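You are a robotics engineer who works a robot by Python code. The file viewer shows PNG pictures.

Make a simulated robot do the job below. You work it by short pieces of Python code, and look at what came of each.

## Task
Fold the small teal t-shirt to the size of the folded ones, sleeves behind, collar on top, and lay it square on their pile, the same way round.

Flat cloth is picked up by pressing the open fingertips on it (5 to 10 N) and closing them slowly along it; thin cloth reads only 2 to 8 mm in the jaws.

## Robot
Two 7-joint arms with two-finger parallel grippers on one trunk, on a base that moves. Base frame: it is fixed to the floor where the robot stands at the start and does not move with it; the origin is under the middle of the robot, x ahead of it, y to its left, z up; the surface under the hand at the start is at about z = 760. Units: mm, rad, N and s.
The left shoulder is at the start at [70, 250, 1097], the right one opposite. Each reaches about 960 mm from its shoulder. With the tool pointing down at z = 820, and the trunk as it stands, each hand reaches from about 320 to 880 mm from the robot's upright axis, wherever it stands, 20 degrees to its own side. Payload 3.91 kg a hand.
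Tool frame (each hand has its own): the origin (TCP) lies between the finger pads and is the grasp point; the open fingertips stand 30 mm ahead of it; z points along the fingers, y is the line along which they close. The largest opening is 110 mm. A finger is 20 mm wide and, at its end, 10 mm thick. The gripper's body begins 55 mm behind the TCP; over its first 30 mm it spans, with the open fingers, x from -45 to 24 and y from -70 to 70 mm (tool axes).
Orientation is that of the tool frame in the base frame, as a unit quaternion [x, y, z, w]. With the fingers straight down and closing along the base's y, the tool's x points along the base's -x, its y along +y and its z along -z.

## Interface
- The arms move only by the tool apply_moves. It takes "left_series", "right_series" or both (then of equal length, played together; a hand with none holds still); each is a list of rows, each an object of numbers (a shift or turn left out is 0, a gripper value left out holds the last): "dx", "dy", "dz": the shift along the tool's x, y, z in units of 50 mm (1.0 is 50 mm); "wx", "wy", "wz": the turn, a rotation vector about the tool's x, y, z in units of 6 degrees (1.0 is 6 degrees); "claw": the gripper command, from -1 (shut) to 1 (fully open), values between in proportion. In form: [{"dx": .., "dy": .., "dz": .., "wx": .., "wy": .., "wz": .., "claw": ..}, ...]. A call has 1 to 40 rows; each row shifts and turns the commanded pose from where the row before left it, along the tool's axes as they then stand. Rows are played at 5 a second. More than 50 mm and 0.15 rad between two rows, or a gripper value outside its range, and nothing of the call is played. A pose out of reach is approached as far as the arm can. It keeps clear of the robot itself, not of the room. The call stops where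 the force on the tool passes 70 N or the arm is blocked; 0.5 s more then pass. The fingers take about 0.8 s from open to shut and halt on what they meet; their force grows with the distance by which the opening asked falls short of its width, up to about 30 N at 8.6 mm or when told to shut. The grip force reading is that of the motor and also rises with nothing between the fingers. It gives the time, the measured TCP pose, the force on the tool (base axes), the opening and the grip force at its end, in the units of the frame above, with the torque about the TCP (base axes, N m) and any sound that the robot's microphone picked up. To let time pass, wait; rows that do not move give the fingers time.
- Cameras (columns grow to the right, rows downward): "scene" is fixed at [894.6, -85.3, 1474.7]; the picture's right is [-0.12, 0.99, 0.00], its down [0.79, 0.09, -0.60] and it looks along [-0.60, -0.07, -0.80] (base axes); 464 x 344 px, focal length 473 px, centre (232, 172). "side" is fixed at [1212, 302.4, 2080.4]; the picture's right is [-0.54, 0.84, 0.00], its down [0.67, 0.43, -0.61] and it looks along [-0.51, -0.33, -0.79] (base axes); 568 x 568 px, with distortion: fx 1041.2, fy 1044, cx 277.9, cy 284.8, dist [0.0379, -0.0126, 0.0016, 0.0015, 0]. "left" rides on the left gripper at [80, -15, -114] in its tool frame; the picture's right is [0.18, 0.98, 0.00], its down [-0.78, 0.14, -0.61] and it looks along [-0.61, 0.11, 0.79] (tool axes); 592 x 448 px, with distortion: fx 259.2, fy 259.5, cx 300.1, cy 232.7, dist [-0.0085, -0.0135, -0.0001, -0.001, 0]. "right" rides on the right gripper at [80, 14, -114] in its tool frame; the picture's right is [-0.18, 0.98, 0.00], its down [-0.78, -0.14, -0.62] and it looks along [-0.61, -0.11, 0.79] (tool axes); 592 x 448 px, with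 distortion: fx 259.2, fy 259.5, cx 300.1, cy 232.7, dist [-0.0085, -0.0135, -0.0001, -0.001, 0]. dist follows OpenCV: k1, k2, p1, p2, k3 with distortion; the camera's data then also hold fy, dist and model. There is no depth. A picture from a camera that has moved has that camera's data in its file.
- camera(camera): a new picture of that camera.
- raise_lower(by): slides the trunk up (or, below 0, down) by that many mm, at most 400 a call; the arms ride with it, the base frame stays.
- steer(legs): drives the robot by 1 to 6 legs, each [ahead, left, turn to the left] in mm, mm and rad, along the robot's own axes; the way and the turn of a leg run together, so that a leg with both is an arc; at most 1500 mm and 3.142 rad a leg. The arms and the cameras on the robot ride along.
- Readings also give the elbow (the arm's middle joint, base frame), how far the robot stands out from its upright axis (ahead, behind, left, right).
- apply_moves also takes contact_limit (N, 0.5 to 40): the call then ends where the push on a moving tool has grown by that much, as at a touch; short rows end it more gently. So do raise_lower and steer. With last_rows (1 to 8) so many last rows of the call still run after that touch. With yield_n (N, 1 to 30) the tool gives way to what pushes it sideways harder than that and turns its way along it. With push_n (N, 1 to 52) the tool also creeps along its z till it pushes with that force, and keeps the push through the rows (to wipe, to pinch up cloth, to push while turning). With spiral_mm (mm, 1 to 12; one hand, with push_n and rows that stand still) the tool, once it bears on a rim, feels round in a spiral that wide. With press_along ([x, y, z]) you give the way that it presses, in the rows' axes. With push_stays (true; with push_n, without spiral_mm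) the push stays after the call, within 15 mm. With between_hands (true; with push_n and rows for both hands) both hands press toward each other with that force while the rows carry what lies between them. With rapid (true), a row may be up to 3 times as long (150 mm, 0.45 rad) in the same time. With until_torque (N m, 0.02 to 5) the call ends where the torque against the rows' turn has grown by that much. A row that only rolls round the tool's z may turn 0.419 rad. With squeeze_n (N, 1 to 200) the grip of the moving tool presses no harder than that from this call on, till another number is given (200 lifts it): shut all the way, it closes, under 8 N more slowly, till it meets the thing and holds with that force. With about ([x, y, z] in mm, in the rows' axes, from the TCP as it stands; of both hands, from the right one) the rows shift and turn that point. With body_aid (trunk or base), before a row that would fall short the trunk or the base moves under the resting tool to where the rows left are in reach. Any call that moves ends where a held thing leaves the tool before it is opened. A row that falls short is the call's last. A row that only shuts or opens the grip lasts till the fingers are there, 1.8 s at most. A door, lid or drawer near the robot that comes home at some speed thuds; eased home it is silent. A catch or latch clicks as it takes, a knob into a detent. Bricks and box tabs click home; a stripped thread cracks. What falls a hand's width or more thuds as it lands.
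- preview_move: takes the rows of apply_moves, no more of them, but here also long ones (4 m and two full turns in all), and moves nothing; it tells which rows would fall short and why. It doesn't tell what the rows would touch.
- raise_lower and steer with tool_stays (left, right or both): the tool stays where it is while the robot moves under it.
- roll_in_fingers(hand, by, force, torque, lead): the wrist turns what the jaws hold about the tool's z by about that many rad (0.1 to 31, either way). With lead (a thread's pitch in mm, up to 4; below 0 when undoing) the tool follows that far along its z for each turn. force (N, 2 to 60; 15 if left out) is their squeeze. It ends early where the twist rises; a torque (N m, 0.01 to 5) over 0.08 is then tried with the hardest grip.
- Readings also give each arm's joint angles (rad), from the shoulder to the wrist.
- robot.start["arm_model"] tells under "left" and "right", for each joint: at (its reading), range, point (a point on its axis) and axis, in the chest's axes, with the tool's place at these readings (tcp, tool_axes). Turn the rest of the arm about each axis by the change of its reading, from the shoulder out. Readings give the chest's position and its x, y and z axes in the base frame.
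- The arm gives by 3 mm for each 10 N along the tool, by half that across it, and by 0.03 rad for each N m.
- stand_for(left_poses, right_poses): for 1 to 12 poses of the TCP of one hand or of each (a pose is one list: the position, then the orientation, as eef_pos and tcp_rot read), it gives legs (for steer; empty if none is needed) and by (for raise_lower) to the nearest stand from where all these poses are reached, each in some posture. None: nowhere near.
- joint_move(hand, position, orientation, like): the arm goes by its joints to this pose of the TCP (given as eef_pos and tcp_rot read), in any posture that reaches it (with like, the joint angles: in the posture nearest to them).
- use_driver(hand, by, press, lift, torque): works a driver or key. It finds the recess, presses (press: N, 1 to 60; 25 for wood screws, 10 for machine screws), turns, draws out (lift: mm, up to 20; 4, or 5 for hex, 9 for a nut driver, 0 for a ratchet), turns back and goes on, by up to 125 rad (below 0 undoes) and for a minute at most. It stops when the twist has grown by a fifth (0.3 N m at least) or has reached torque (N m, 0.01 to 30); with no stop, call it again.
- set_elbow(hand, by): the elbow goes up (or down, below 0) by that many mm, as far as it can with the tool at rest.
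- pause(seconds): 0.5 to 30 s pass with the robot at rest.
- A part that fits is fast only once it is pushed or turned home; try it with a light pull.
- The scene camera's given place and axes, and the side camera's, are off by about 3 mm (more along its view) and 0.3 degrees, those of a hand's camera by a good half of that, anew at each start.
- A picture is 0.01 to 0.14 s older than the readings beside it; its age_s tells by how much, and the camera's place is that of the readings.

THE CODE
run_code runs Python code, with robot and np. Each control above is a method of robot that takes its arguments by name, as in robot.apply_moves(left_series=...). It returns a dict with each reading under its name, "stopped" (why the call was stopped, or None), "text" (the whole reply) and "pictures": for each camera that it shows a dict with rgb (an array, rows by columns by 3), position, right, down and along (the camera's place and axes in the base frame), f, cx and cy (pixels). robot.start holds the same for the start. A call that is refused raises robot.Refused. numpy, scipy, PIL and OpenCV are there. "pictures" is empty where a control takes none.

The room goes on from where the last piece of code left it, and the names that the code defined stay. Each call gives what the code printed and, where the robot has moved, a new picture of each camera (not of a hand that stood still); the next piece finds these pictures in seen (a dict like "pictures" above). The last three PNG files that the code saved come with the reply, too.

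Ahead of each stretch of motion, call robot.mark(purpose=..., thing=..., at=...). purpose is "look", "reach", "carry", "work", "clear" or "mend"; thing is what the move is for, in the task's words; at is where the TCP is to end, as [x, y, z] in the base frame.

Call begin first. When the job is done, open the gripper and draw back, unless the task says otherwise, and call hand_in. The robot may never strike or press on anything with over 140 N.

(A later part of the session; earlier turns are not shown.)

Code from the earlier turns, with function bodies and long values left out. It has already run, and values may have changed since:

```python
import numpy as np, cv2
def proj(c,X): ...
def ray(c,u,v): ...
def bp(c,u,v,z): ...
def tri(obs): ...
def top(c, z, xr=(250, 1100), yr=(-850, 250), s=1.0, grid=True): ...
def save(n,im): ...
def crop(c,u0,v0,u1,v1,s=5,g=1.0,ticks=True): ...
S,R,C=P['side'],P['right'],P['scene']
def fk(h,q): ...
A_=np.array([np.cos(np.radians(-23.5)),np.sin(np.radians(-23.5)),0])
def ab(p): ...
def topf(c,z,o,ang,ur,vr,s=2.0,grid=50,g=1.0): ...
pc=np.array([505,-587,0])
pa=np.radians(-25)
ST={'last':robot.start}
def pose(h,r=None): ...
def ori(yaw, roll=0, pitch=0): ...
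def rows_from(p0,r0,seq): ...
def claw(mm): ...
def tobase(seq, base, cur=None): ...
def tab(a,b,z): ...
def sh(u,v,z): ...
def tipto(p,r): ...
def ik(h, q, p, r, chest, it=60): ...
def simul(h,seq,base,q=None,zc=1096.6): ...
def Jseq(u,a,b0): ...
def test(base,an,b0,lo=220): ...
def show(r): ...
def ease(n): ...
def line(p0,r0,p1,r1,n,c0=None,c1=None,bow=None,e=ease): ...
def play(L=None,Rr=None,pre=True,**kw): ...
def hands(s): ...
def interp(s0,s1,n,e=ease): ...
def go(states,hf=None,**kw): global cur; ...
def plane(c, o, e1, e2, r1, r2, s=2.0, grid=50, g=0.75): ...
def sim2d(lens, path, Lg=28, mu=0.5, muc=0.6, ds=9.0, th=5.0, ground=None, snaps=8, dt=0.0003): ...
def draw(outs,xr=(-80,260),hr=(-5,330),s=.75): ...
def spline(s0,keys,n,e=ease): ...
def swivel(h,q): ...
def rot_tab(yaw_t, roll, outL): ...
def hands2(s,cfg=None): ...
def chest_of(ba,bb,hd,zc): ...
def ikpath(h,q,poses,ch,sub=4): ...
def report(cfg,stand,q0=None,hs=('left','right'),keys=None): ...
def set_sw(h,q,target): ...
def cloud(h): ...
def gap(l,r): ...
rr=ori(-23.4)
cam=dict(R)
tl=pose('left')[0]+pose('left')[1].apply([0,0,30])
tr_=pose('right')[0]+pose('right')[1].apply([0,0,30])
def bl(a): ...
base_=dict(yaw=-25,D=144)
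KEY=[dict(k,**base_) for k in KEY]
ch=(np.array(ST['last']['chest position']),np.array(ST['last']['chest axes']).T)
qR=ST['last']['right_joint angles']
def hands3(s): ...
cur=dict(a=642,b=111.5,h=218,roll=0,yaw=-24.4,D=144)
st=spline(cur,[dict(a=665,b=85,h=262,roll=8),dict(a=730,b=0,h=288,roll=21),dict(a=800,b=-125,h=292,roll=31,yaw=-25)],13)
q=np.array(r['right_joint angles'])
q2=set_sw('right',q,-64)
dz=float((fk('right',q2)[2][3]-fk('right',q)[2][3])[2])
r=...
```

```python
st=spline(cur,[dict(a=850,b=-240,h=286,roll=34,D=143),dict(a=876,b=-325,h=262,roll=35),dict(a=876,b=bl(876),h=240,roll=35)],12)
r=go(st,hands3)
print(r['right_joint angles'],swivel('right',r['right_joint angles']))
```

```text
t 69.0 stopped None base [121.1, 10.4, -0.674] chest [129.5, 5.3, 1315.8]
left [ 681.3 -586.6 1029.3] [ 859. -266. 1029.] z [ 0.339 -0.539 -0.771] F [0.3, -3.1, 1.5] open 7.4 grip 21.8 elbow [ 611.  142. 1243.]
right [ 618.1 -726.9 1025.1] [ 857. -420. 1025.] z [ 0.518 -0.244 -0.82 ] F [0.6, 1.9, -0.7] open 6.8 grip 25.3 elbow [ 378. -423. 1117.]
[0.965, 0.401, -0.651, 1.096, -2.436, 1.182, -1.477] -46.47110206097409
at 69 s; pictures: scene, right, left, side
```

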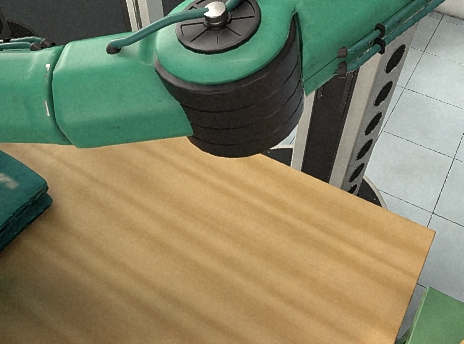

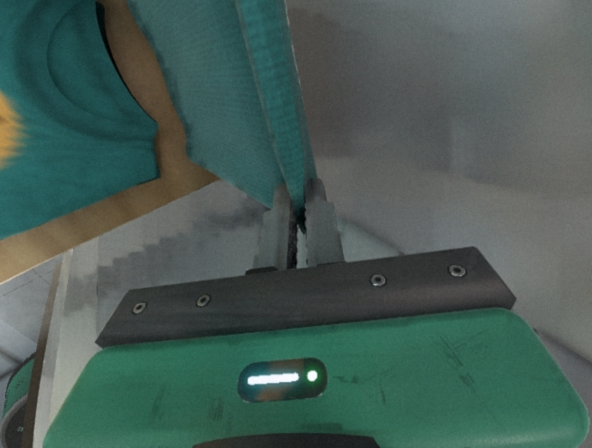

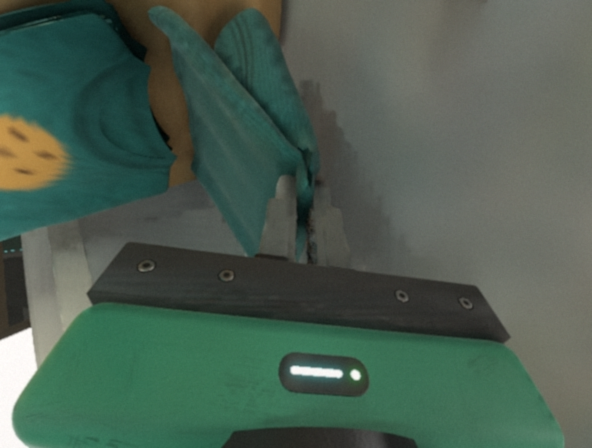

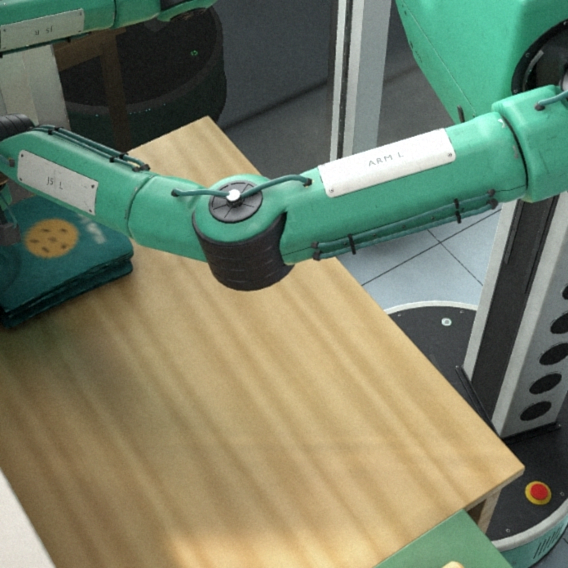

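```python
save('a.png',np.hstack([topf(seen[k],803,pc,pa,(-60,240),(-150,150),2,g=.5) for k in ('left','right')]))
for nm,o in [('collar tip R',[(seen['left'],175,156),(seen['right'],157,126)]),('shoulder R',[(seen['left'],167,187),(seen['right'],159,177)]),('hem R',[(seen['left'],192,167),(seen['right'],188,156)])]:
    X,e=tri(o);d=X-pc;print(nm,ab(X),e,'pile uv',round(d@[np.cos(pa),np.sin(pa),0]),round(d@[-np.sin(pa),np.cos(pa),0]))
save('b.png',crop(seen['left'],50,0,350,280,4,.5))
save('c.png',crop(seen['right'],50,0,350,300,3,.5))
```

```text
collar tip R [ 830. -388.  823.] [array([ 1.8, -0.4]), array([-2.1,  0.7])] pile uv 134 -47
shoulder R [ 807. -434.  823.] [array([ 1.6, -0.4]), array([-1.9,  0.7])] pile uv 113 -94
hem R [ 847. -430.  805.] [array([ 1.1, -0.2]), array([-1.2,  0.5])] pile uv 152 -89
at 69 s; pictures: a.png, b.png, c.png
```

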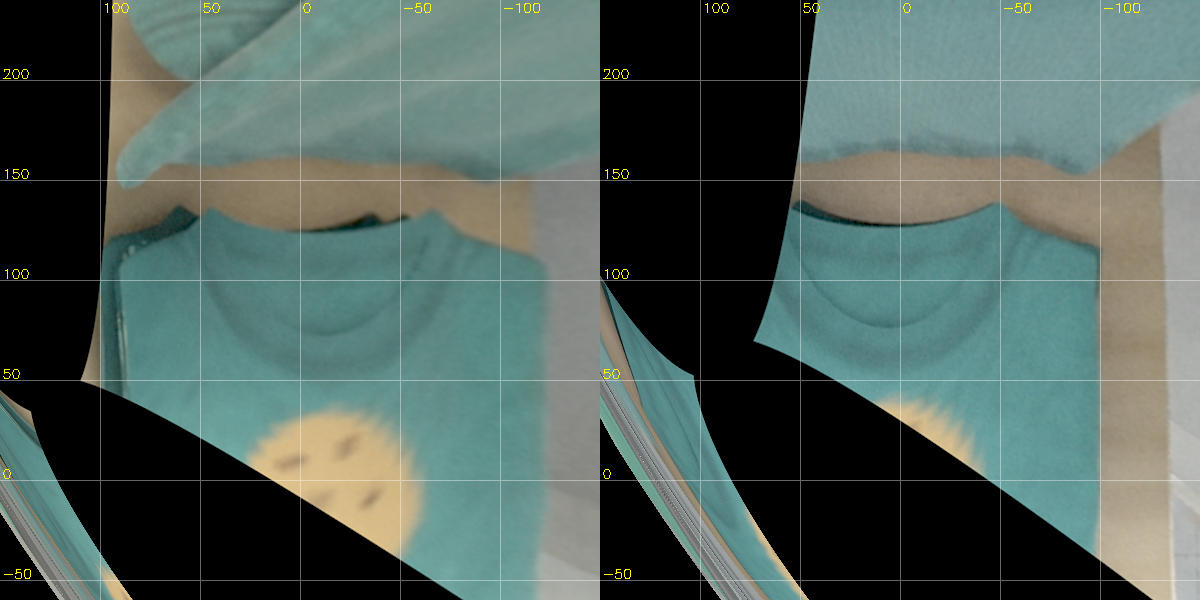

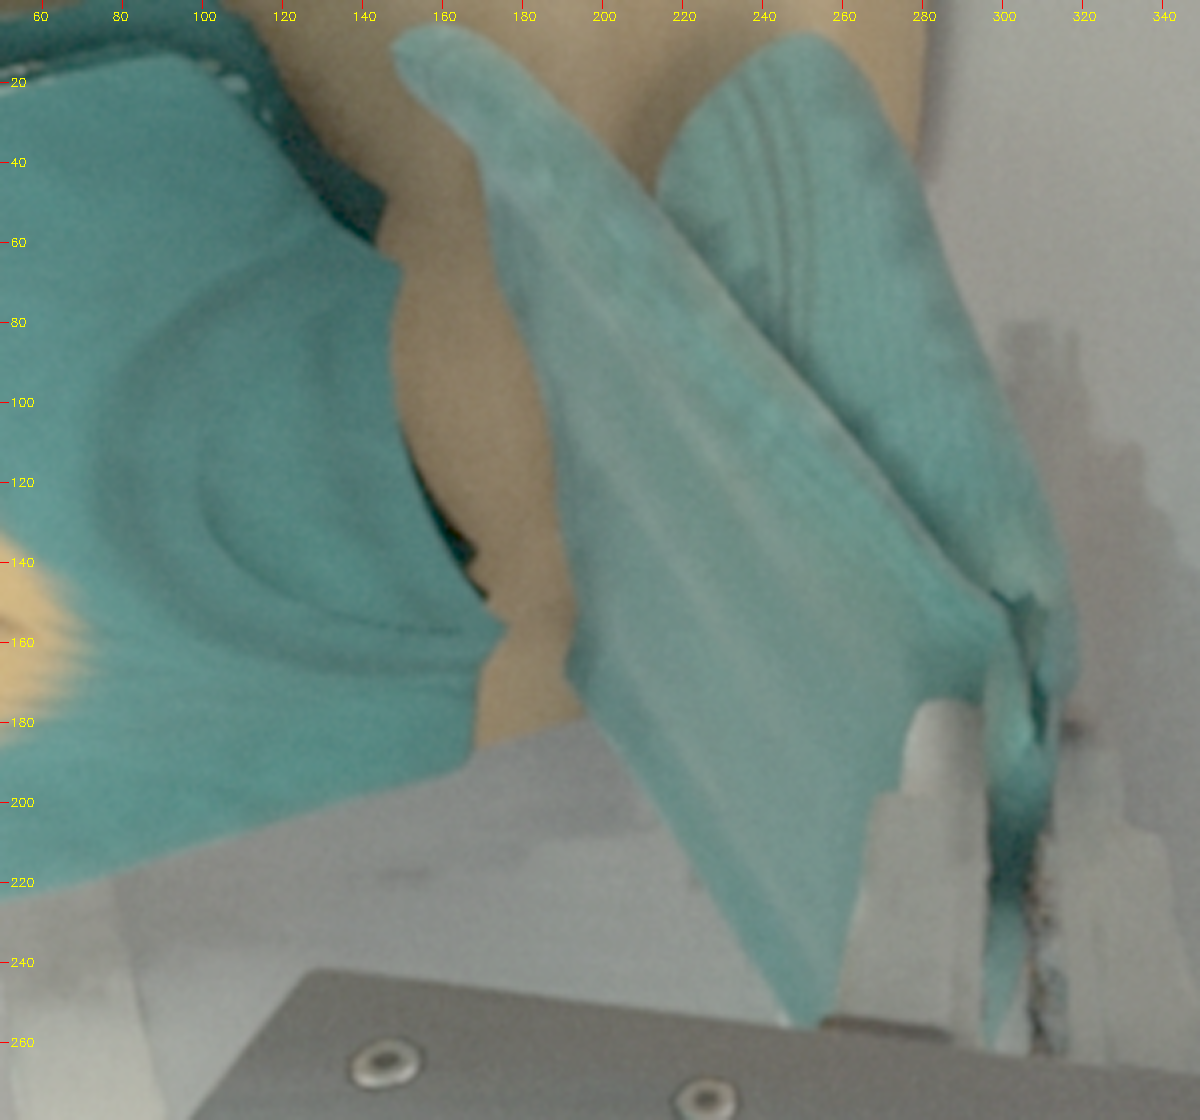

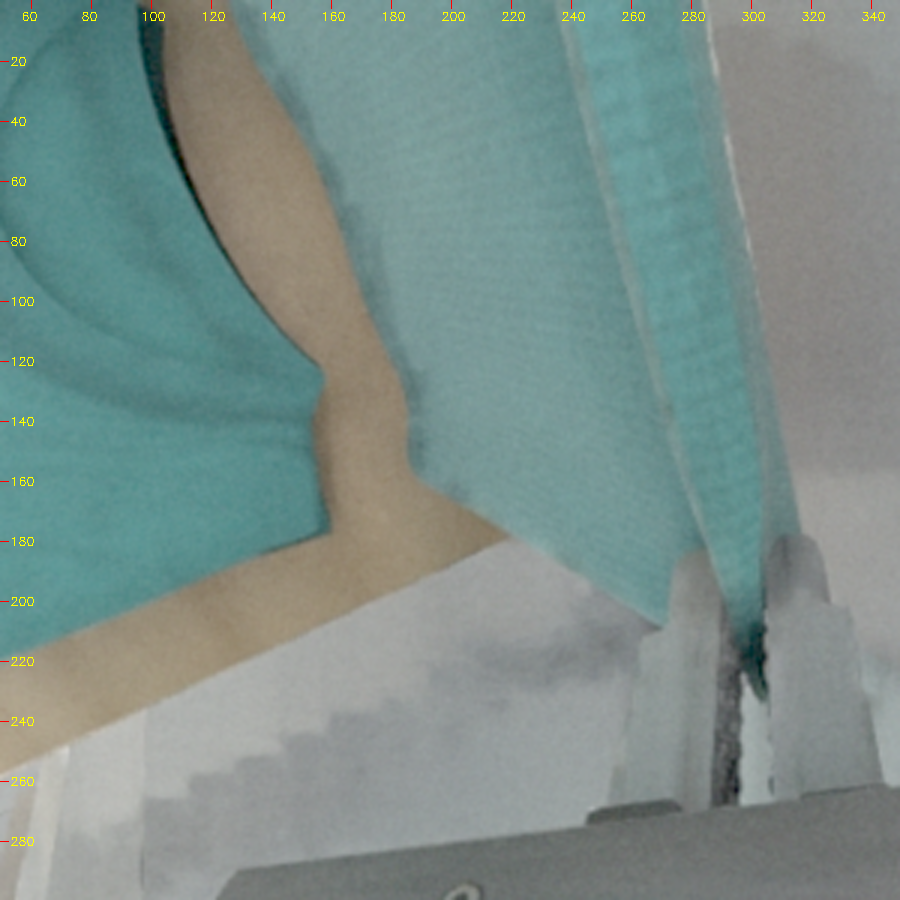

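```python
def bl(a): return -340.5-0.026*(a-609)
st=spline(cur,[dict(a=825,b=bl(825),h=235),dict(a=772,b=bl(772),h=222)],7)
r=go(st,hands3)
print(r['right_joint angles'],swivel('right',r['right_joint angles']),r['stands out'])
```

```text
t 71.8 stopped None base [121.1, 10.4, -0.674] chest [128.3, 5.7, 1316.3]
left [ 587.5 -541.9 1010.7] [ 755. -263. 1011.] z [ 0.347 -0.538 -0.768] F [1.0, -3.1, 1.5] open 7.4 grip 22.1 elbow [ 619.  169. 1235.]
right [ 524.9 -681.4 1008.8] [ 753. -416. 1009.] z [ 0.518 -0.243 -0.82 ] F [1.3, 1.6, -0.8] open 6.8 grip 25.8 elbow [ 286. -469. 1077.]
[0.735, 0.592, -0.604, 1.517, -2.438, 1.262, -1.328] -41.7410740025829 [780.0, 290.0, 310.0, 550.0]
at 72 s; pictures: scene, right, left, side
```

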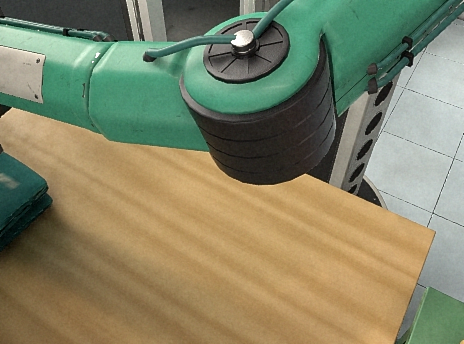

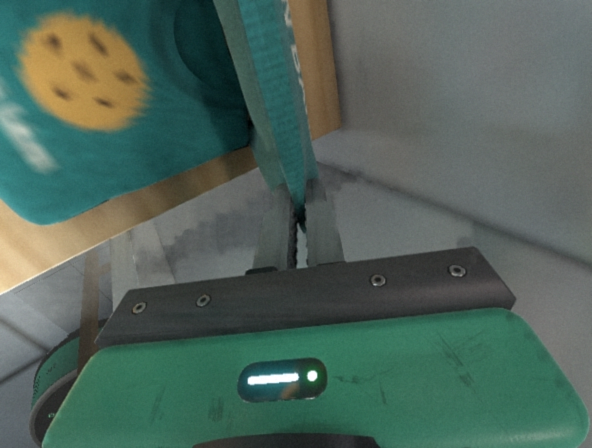

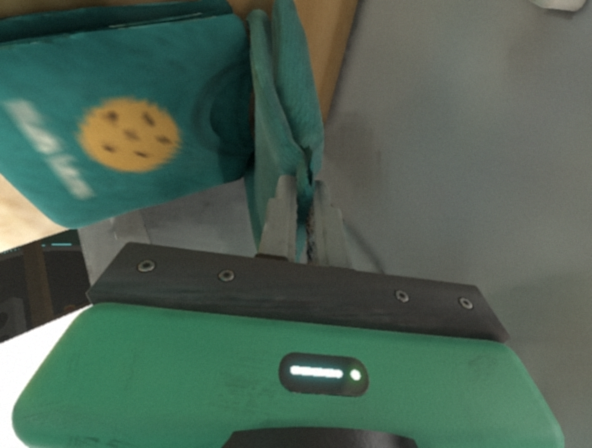

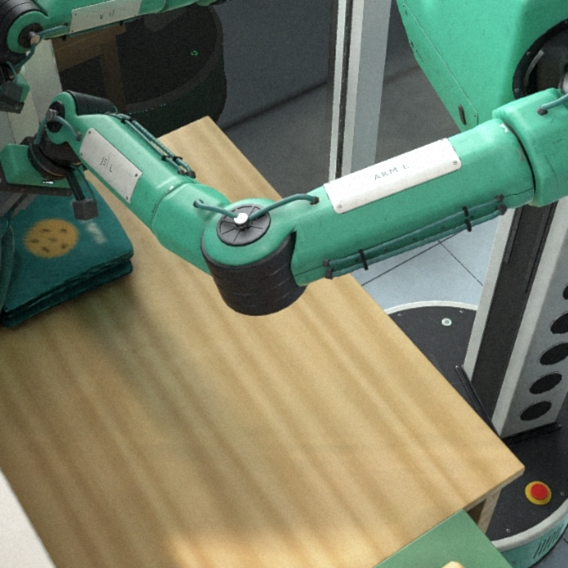

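```python
ch=(np.array(r['chest position']),np.array(r['chest axes']).T)
qR=r['right_joint angles']
for ro in (40,35,30,25,20):
    ks=[dict(cur,a=690,b=bl(690),h=146,roll=(35+ro)/2),dict(cur,a=609,b=bl(609),h=70,roll=ro)]
    res=ikpath('right',qR,[hands3(k)[1] for k in ks],ch);q=res[-1][0]
    s=f'roll {ro}: minnorm sw {swivel("right",q):.0f} q5 {q[4]:.2f} elb {ab(res[-1][2][3])[1]} | '
    for sw in (-70,-55,-40,-25,-10,10):
        q2=set_sw('right',q,sw);e=ch[1]@fk('right',q2)[2][3]+ch[0];s+=f'({swivel("right",q2):.0f},{q2[4]:.2f},{ab(e)[1]:.0f}) '
    print(s)
for u,v in [(78,170),(60,190)]: print(ab(bp(S,u,v,0)))
save('b.png',crop(seen['left'],150,0,350,280,4,.5))
save('a.png',np.hstack([topf(seen[k],809,pc,pa,(-170,190),(-150,150),1.7,g=.6) for k in ('left','right','side')]))
```

```text
roll 40: minnorm sw -29 q5 -2.61 elb -487.0 | (-70,-2.70,-315) (-55,-2.65,-383) (-40,-2.62,-445) (-25,-2.61,-499) (-10,-2.65,-541) (10,-2.77,-571) 
roll 35: minnorm sw -29 q5 -2.55 elb -490.0 | (-70,-2.73,-322) (-55,-2.65,-389) (-40,-2.59,-451) (-25,-2.55,-503) (-10,-2.54,-543) (10,-2.59,-571) 
roll 30: minnorm sw -30 q5 -2.50 elb -492.0 | (-70,-2.75,-328) (-55,-2.64,-394) (-40,-2.55,-456) (-25,-2.49,-505) (-10,-2.44,-544) (10,-2.43,-570) 
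roll 25: minnorm sw -30 q5 -2.46 elb -492.0 | (-70,-2.76,-336) (-55,-2.63,-400) (-40,-2.52,-458) (-25,-2.43,-508) (-11,-2.35,-543) (10,-2.29,-568) 
roll 20: minnorm sw -31 q5 -2.42 elb -491.0 | (-70,-2.77,-339) (-55,-2.62,-402) (-40,-2.49,-462) (-26,-2.37,-507) (-10,-2.27,-543) (9,-2.17,-565) 
[  335. -1216.     0.]
[  410. -1176.     0.]
at 72 s; pictures: b.png, a.png
```

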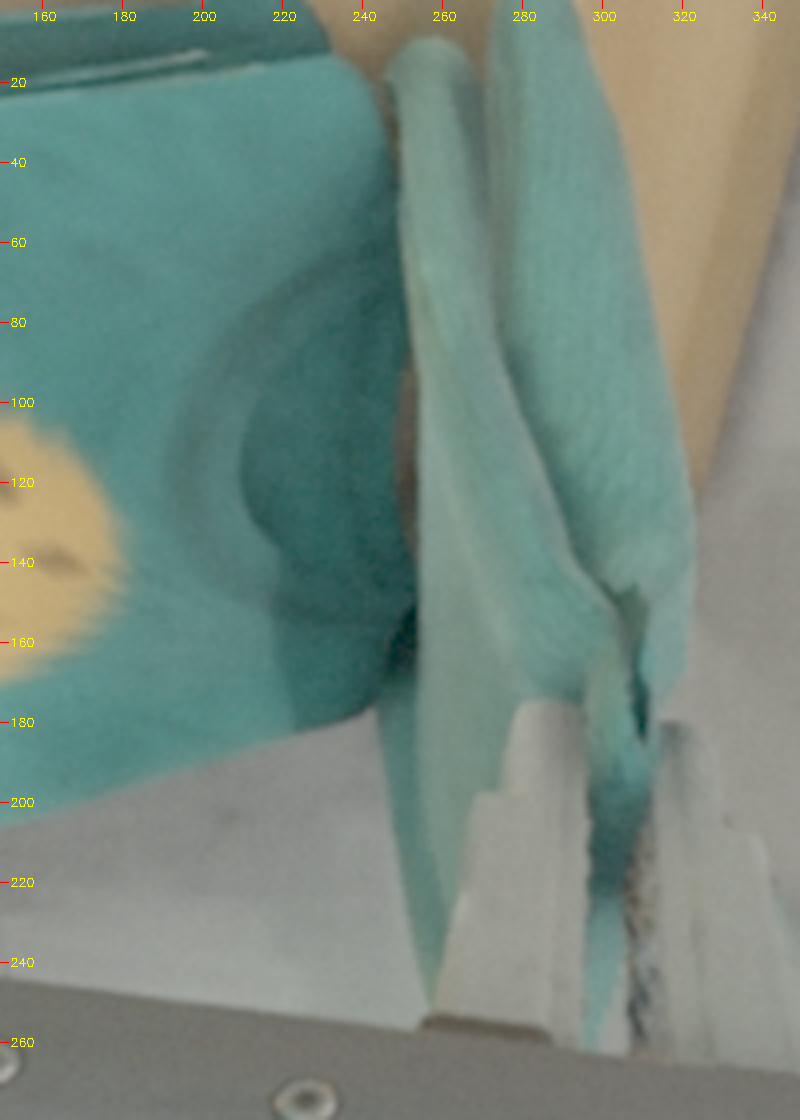

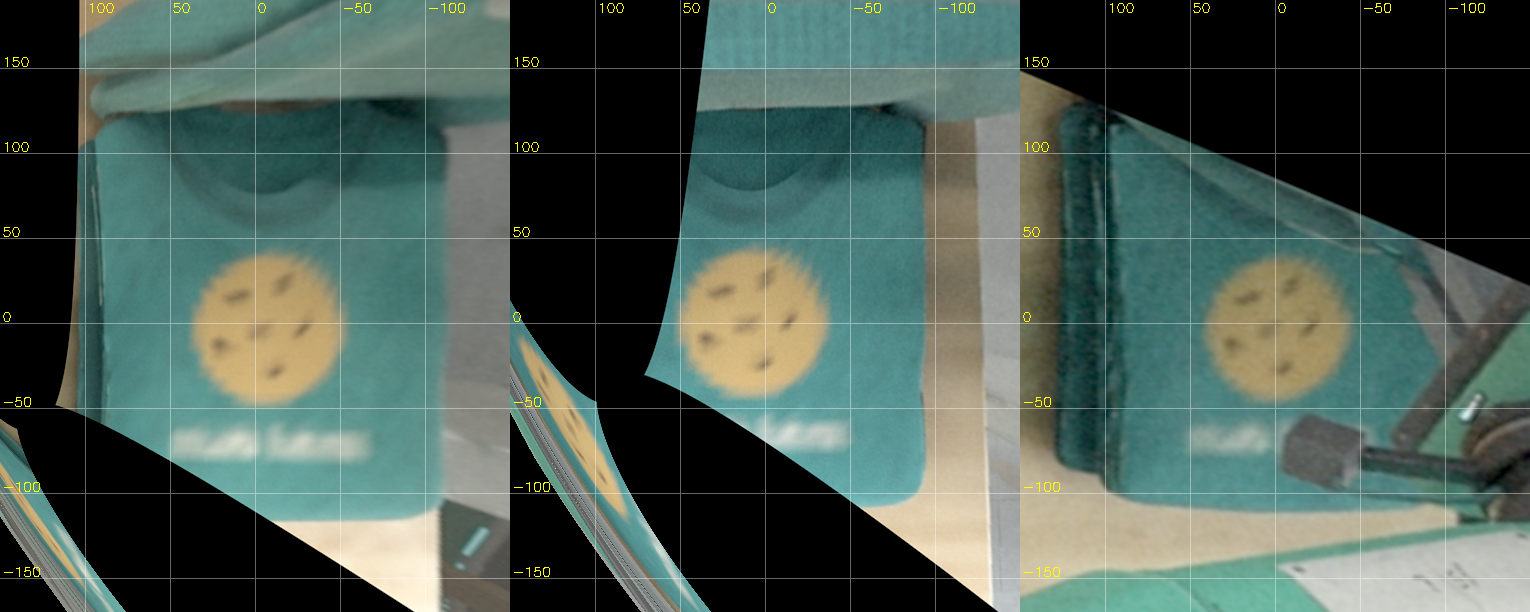

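```python
def scan(k,q):
    res=ikpath('right',q,[hands3(k)[1]],ch);q=res[-1][0]
    s=f"a{k['a']:.0f} h{k['h']:.0f} roll {k['roll']:.0f}: mn sw {swivel('right',q):.0f} q5 {q[4]:.2f} q6 {q[5]:.2f} elb {ab(res[-1][2][3])[1]} | "
    for sw in (-70,-55,-40,-25,-10):
        q2=set_sw('right',q,sw);e=ch[1]@fk('right',q2)[2][3]+ch[0];s+=f'({swivel("right",q2):.0f},{q2[4]:.2f},{ab(e)[1]:.0f}) '
    print(s);return q
for ros in [(42,46,48,48,48),(45,52,55,55,55)]:
    q=qR
    ks=[dict(cur,a=a,b=bl(a),h=h,roll=ro) for (a,h),ro in zip([(730,184),(690,146),(650,108),(609,70),(565,105)],ros)]
    for k in ks: q=scan(k,q)
    hs=[hands3(k) for k in ks]
    print(robot.preview_move(left_series=rows_from(*pose('left'),[x[0] for x in hs]),right_series=rows_from(*pose('right'),[x[1] for x in hs]))['text'])
    for i,h in enumerate(('left','right')):
        X=hs[3][i][1].apply(cloud(h))+hs[3][i][0];print(h,'lowest',ab(X[np.argmin(X[:,2])]))
```

```text
a730 h184 roll 42: mn sw -39 q5 -2.51 q6 1.06 elb -479.0 | (-70,-2.71,-359) (-55,-2.60,-421) (-40,-2.51,-475) (-25,-2.44,-518) (-11,-2.39,-547) 
a690 h146 roll 46: mn sw -36 q5 -2.58 q6 0.90 elb -481.0 | (-70,-2.70,-343) (-55,-2.63,-408) (-40,-2.59,-466) (-25,-2.57,-514) (-10,-2.59,-549) 
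a650 h108 roll 48: mn sw -33 q5 -2.65 q6 0.78 elb -479.0 | (-70,-2.68,-324) (-55,-2.65,-391) (-40,-2.64,-453) (-25,-2.68,-505) (-10,-2.75,-544) 
a609 h70 roll 48: mn sw -30 q5 -2.71 q6 0.68 elb -475.0 | (-70,-2.65,-303) (-55,-2.64,-371) (-40,-2.67,-435) (-25,-2.74,-491) (-14,-2.83,-525) 
a565 h105 roll 48: mn sw -25 q5 -2.72 q6 0.72 elb -493.0 | (-70,-2.62,-292) (-55,-2.62,-363) (-40,-2.65,-433) (-25,-2.72,-493) (-11,-2.83,-537) 
every row is in reach
left lowest [ 573. -259.  792.]
right lowest [ 571. -421.  790.]
a730 h184 roll 45: mn sw -39 q5 -2.53 q6 1.00 elb -479.0 | (-70,-2.71,-357) (-55,-2.61,-419) (-40,-2.54,-474) (-25,-2.49,-518) (-10,-2.46,-548) 
a690 h146 roll 52: mn sw -36 q5 -2.65 q6 0.78 elb -476.0 | (-70,-2.68,-336) (-55,-2.65,-402) (-40,-2.64,-461) (-26,-2.68,-509) (-10,-2.76,-546) 
a650 h108 roll 55: mn sw -34 q5 -2.74 q6 0.63 elb -467.0 | (-70,-2.63,-315) (-55,-2.64,-383) (-40,-2.70,-445) (-25,-2.82,-498) (-24,-2.83,-503) 
a609 h70 roll 55: mn sw -32 q5 -2.80 q6 0.53 elb -459.0 | (-70,-2.57,-294) (-55,-2.62,-363) (-40,-2.72,-427) (-29,-2.83,-467) (-29,-2.83,-467) 
a565 h105 roll 55: mn sw -27 q5 -2.81 q6 0.58 elb -474.0 | (-70,-2.55,-279) (-55,-2.58,-350) (-40,-2.68,-419) (-26,-2.83,-478) (-26,-2.83,-478) 
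every row is in reach
left lowest [ 578. -259.  788.]
right lowest [ 576. -421.  786.]
at 72 s; pictures: scene, side
```

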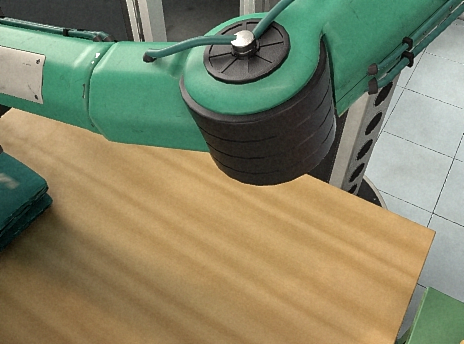

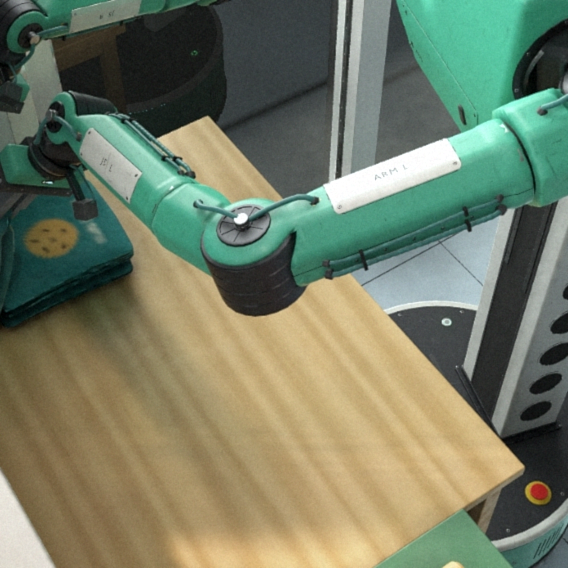

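```python
st=spline(cur,[dict(a=730,b=bl(730),h=185,roll=45),dict(a=690,b=bl(690),h=148,roll=51),dict(a=635,b=bl(635),h=95,roll=53)],11)
r=go(st,hands3)
print(r['right_joint angles'],swivel('right',r['right_joint angles']),r['stands out'])
```

```text
t 74.9 stopped None base [121.1, 10.4, -0.674] chest [126.9, 6.2, 1315.9]
left [ 456.4 -481.3  877.6] [ 610. -259.  878.] z [ 0.533 -0.625 -0.57 ] F [1.2, -4.6, 1.8] open 7.4 grip 21.6 elbow [ 571.  135. 1138.]
right [ 395.5 -621.7  874.6] [ 611. -412.  875.] z [ 0.725 -0.335 -0.602] F [1.5, 2.4, -0.2] open 6.8 grip 26.2 elbow [  92. -466. 1018.]
[0.108, 0.737, -0.442, 1.778, -2.735, 0.648, -1.197] -33.14733098143679 [640.0, 290.0, 310.0, 600.0]
at 75 s; pictures: scene, right, left, side
```

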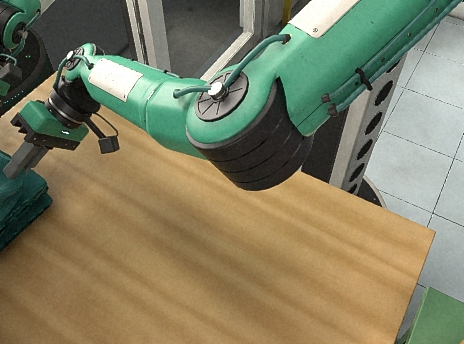

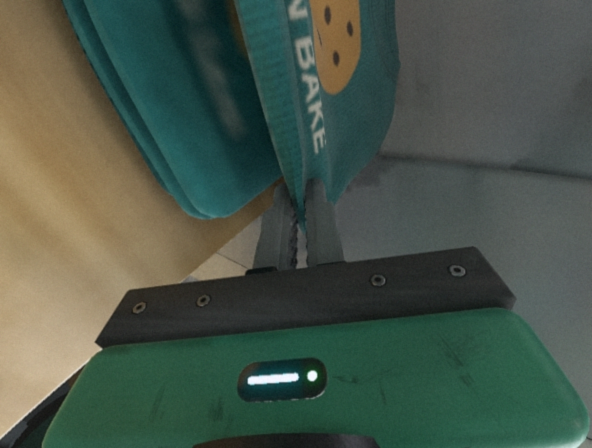

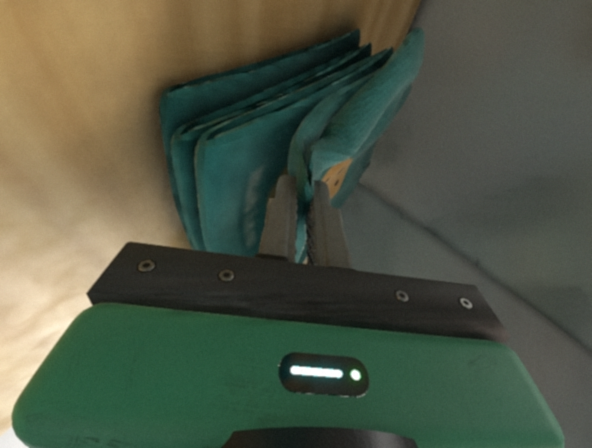

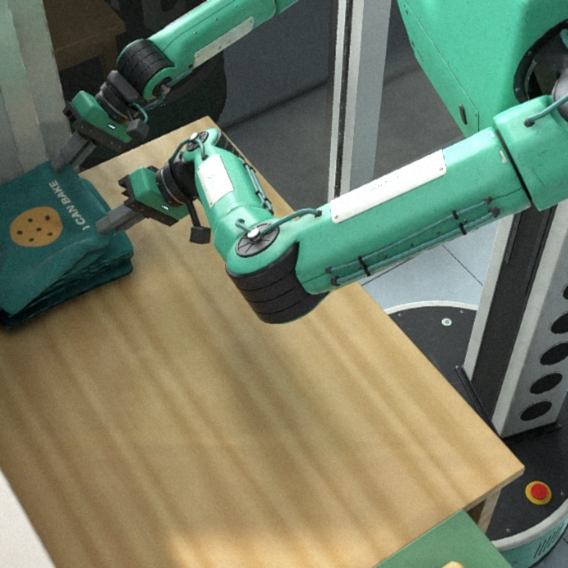

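```python
save('a.png',crop(seen['side'],0,140,170,350,6,.6))
save('b.png',crop(seen['left'],140,10,440,270,4,.6))
save('c.png',crop(seen['right'],50,0,430,260,3,.6))
def puv(X): d=X-pc;return np.array([d@[np.cos(pa),np.sin(pa),0],d@[-np.sin(pa),np.cos(pa),0],X[2]]).round()
for h in ('left','right'):
    p,q=pose(h);print(h,puv(p+q.apply([0,0,30])))
for nm,o in [('cookie',[(seen['side'],36,227.5),(seen['right'],336,35)]),('E',[(seen['side'],54,184),(seen['right'],318,142)])]:
    X,e=tri(o);print(nm,puv(X),e)
```

```text
left [-66.  65. 860.]
right [-61. -78. 857.]
cookie [ 16.  -3. 844.] [array([-0.5, -0.5]), array([-1.1, -1.2])]
E [-43. -52. 863.] [array([0.4, 0.6]), array([1.5, 1.4])]
at 75 s; pictures: a.png, b.png, c.png
```

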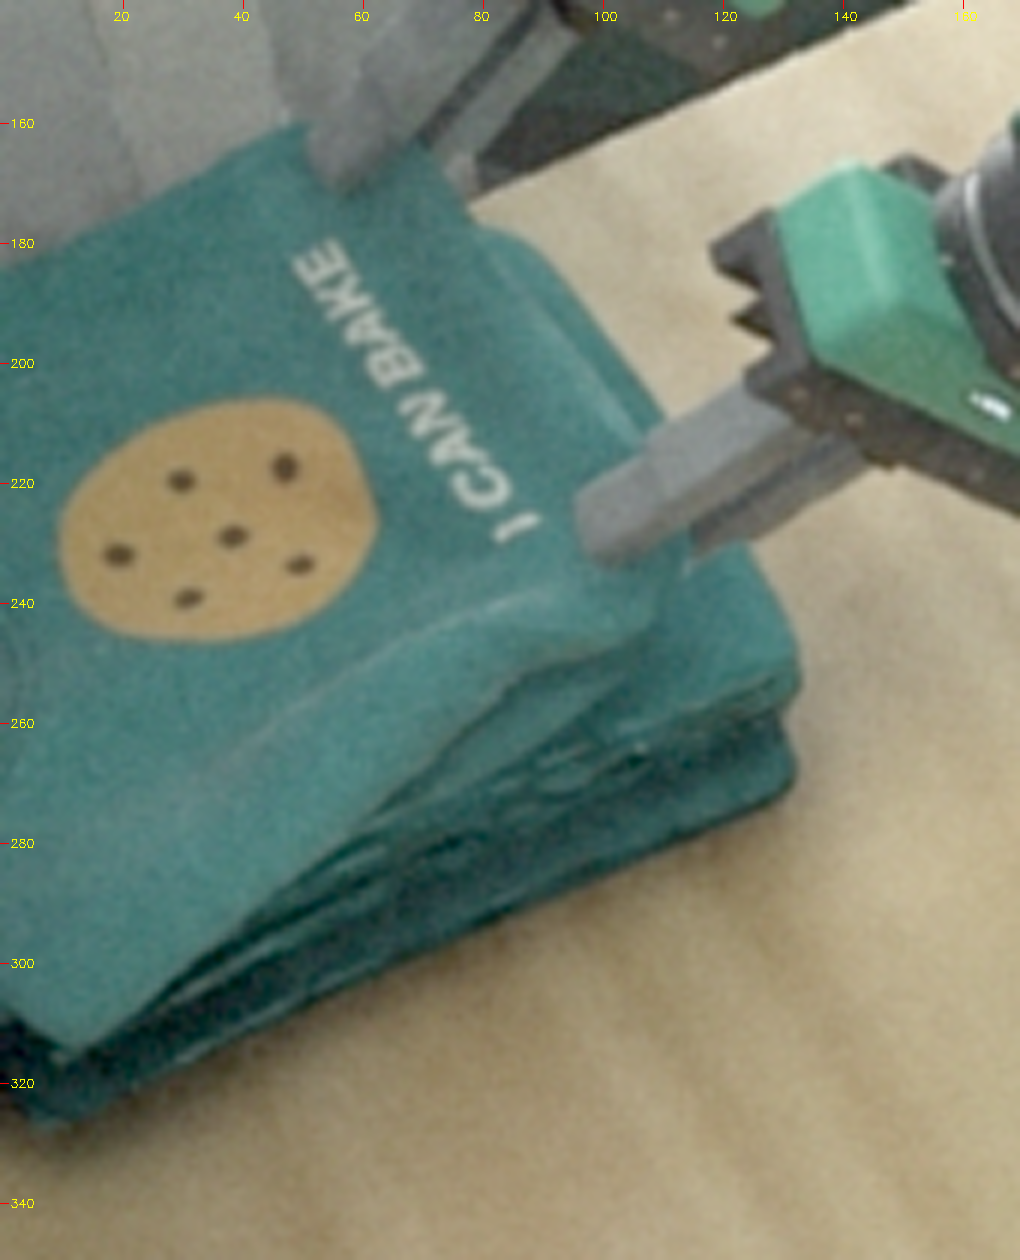

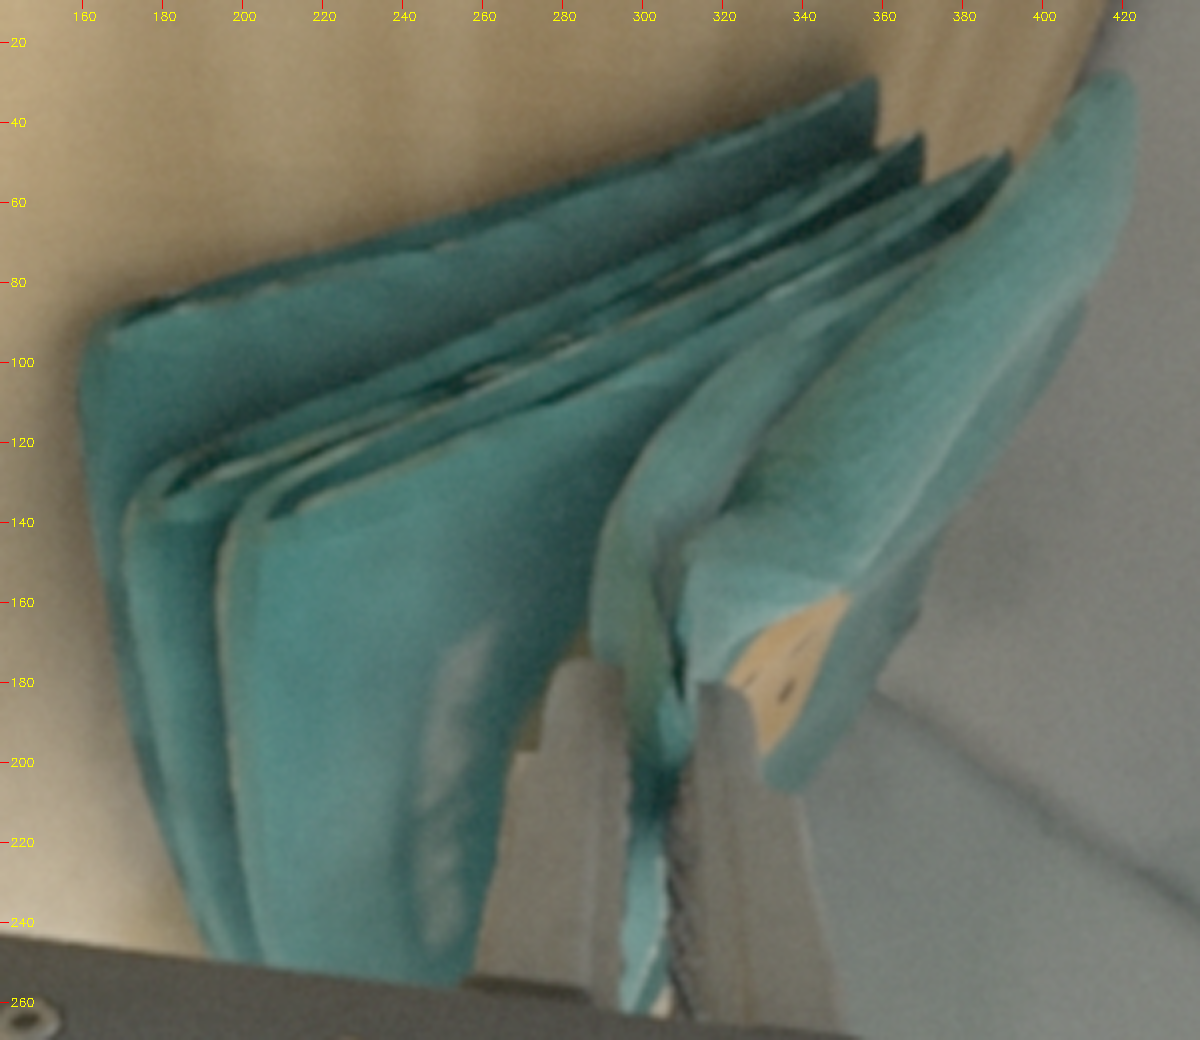

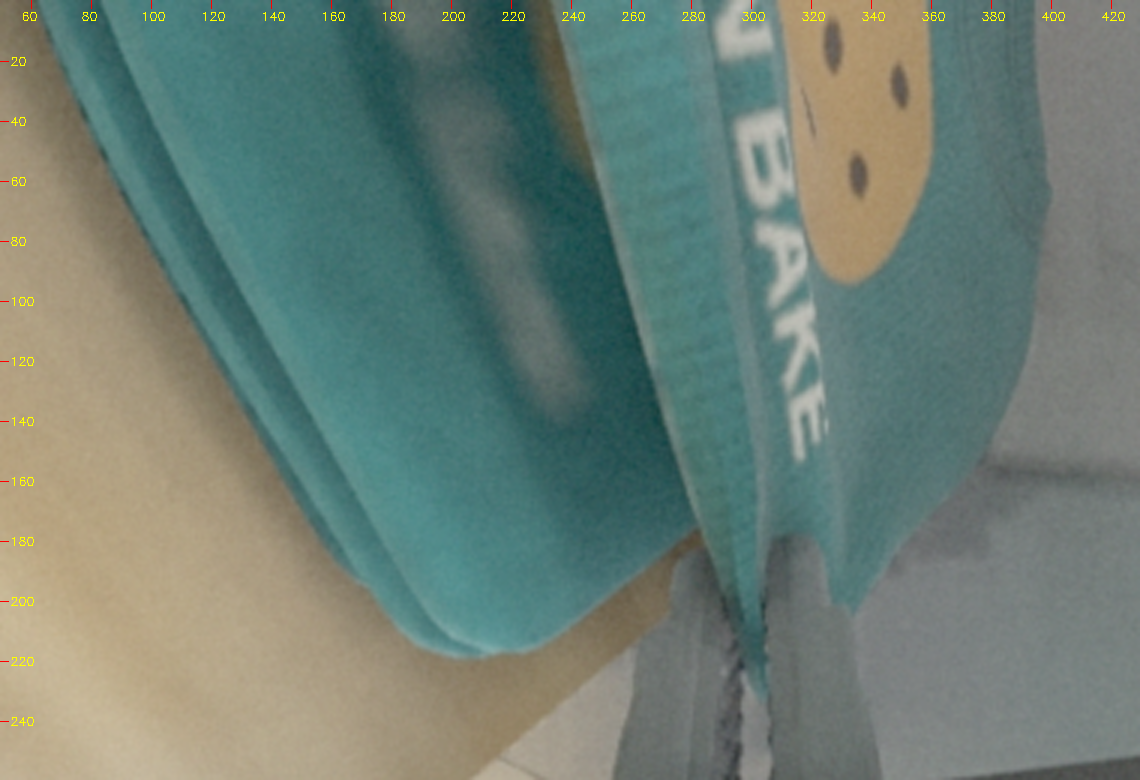

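```python
Sd,Lf,Rt=seen['side'],seen['left'],seen['right']
for nm,o in [('packet far-left',[(Sd,10.5,315),(Lf,413,28)]),('pile top far-left',[(S,6,310.5),(Lf,392,48)]),('pile near-left top',[(S,131,251),(Lf,203,137)]),('pile bottom near-left',[(S,130,270),(Lf,166,91)]),('pile bottom far-left',[(S,8,326),(Lf,357,29)]),('packet kink',[(Sd,85,254),(Lf,321,138)]),('packet near-left',[(Sd,106,244),(Lf,309,146)]),('chip',[(Sd,19.5,232),(Rt,349,29)]),('chip2',[(Sd,30,219.7),(Rt,335.5,58)]),('chip c',[(Sd,38.5,229),(Rt,327,15)])]:
    X,e=tri(o);print(nm,puv(X),e)
save('a.png',np.hstack([topf(Sd,z,pc,pa,(-170,190),(-150,150),2,g=.6) for z in (825,840)]))
```

```text
packet far-left [114. 116. 824.] [array([-0.6, -1.2]), array([-0.3, -2.6])]
pile top far-left [115.  95. 813.] [array([-0.6, -1.4]), array([-0.3, -2.7])]
pile near-left top [-97.  95. 814.] [array([-0.1, -0.3]), array([-0.4, -0.8])]
pile bottom near-left [-90.  96. 772.] [array([-0.1, -0.2]), array([-0.4, -0.6])]
pile bottom far-left [119.  92. 770.] [array([-0.3, -0.5]), array([-0.2, -0.9])]
packet kink [-28.  82. 843.] [array([-0.4, -2. ]), array([-0.8, -4.7])]
packet near-left [-59.  96. 855.] [array([0. , 0.3]), array([0.1, 0.8])]
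chip [ 40.  -4. 844.] [array([1.2, 1.3]), array([2.9, 2.8])]
chip2 [ 16. -18. 845.] [array([1.1, 1.2]), array([2.7, 2.5])]
chip c [ 13.   6. 844.] [array([1.2, 1.1]), array([3.1, 3. ])]
at 75 s; pictures: a.png
```

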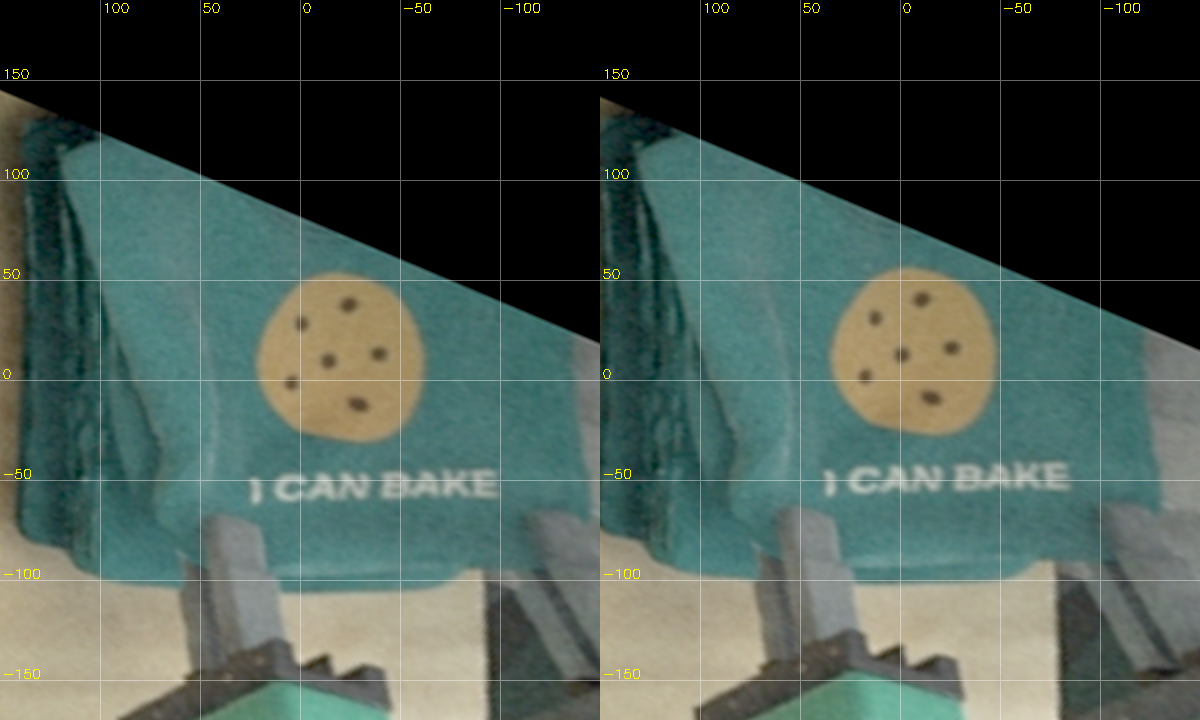

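```python
print('cam',puv(Rt['position']),puv(Lf['position']))
for z in (820,830,840,850):
    print(z,'R',[tuple(puv(bp(Rt,u,v,z))[:2].astype(int).tolist()) for u,v in [(333,203),(345,186),(362,176),(378,150),(391,120),(394,90),(399,62),(395,20)]])
    print(z,'S',[tuple(puv(bp(Sd,u,v,z))[:2].astype(int).tolist()) for u,v in [(48,160),(37,164),(25,172),(12,179),(0,183.5)]])
    print(z,'L',[tuple(puv(bp(Lf,u,v,z))[:2].astype(int).tolist()) for u,v in [(338,207),(350,195),(362,175),(369,163),(374,143),(395,115),(410,88)]])
```

```text
cam [-167.    2.  954.] [-160.  190.  915.]
820 R [(26, -145), (52, -139), (93, -147), (138, -133), (178, -109), (185, -75), (199, -47), (183, -5)]
820 S [(-68, -151), (-49, -152), (-24, -146), (0, -142), (21, -143)]
820 L [(164, -192), (203, -188), (214, -138), (219, -111), (188, -51), (223, -17), (227, 23)]
830 R [(12, -134), (36, -129), (73, -136), (115, -123), (153, -101), (159, -69), (172, -43), (157, -4)]
830 S [(-66, -141), (-46, -142), (-22, -136), (2, -132), (23, -133)]
830 L [(130, -152), (165, -148), (175, -103), (179, -79), (151, -26), (183, 5), (186, 41)]
840 R [(-3, -123), (20, -118), (54, -125), (93, -113), (127, -92), (133, -63), (144, -40), (131, -4)]
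840 S [(-63, -131), (-44, -132), (-20, -126), (5, -122), (25, -124)]
840 L [(95, -111), (127, -108), (135, -69), (139, -47), (115, 0), (142, 27), (146, 58)]
850 R [(-17, -112), (4, -108), (35, -114), (70, -103), (101, -84), (107, -58), (117, -36), (105, -3)]
850 S [(-60, -121), (-41, -122), (-17, -116), (7, -113), (27, -114)]
850 L [(61, -71), (88, -68), (96, -34), (99, -15), (78, 25), (102, 49), (105, 76)]
at 75 s; pictures: none, as the robot has not moved
```

```python
st=spline(cur,[dict(a=611,b=bl(611)+2.5,h=73,roll=54,D=142)],4)
r=go(st,hands3)
```

```text
t 76.3 stopped None base [121.1, 10.4, -0.674] chest [126.7, 6.5, 1316.0]
left [ 435.7 -469.1  854.1] [ 587. -256.  854.] z [ 0.546 -0.636 -0.545] F [2.0, -4.2, 3.1] open 7.4 grip 21.9 elbow [ 557.  129. 1119.]
right [ 374.2 -608.1  852.8] [ 586. -408.  853.] z [ 0.734 -0.345 -0.585] F [1.8, 1.8, 0.6] open 6.8 grip 25.9 elbow [  65. -456. 1012.]
at 76 s; pictures: scene, right, left, side
```

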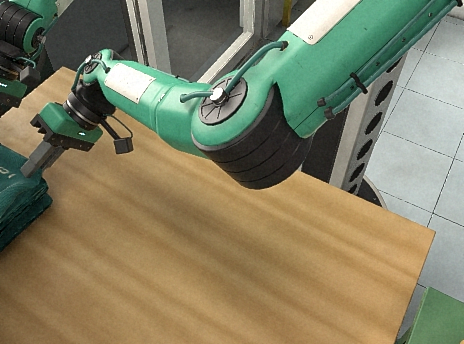

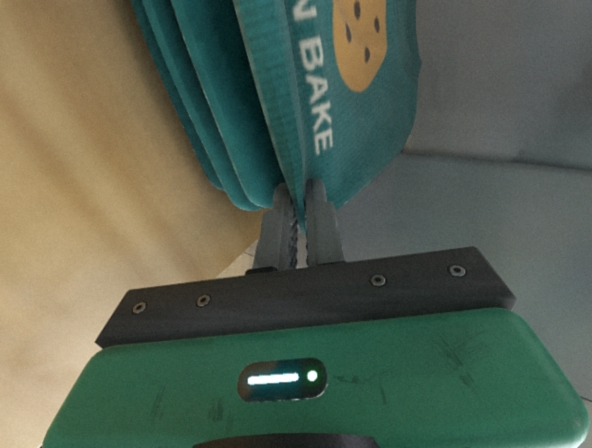

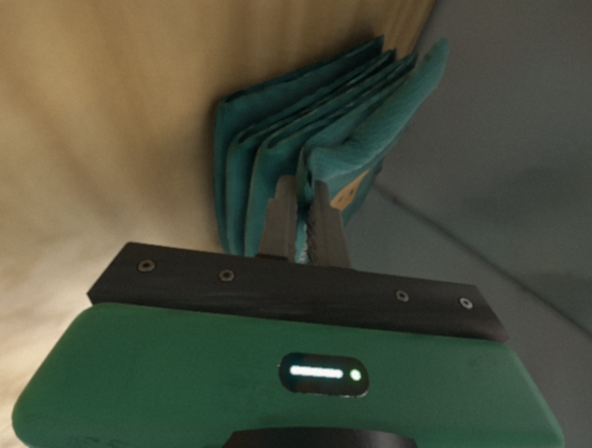

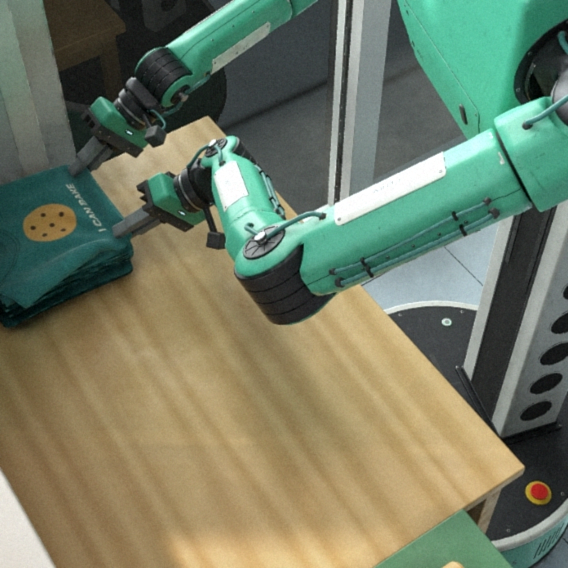

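```python
Sd,Lf,Rt=seen['side'],seen['left'],seen['right']
save('a.png',np.hstack([topf(Sd,z,pc,pa,(-170,190),(-150,150),2,g=.6) for z in (822,836)]))
save('b.png',crop(Lf,190,20,470,270,4,.5))
save('c.png',crop(Sd,0,140,170,350,6,.6))
for h in ('left','right'):
    p,q=pose(h);print(h,puv(p+q.apply([0,0,30])))
for nm,o in [('packet far-left',[(Sd,26,309),(Lf,445,39)]),('cookie',[(Sd,49.5,223),(Rt,359,36)])]:
    X,e=tri(o);print(nm,puv(X),e)
```

```text
left [-90.  67. 838.]
right [-85. -74. 835.]
packet far-left [ 91. 123. 834.] [array([-1.1, -2.8]), array([-0.3, -6.1])]
cookie [ -7.  -3. 841.] [array([-0.2, -0.3]), array([-0.6, -0.7])]
at 76 s; pictures: a.png, b.png, c.png
```

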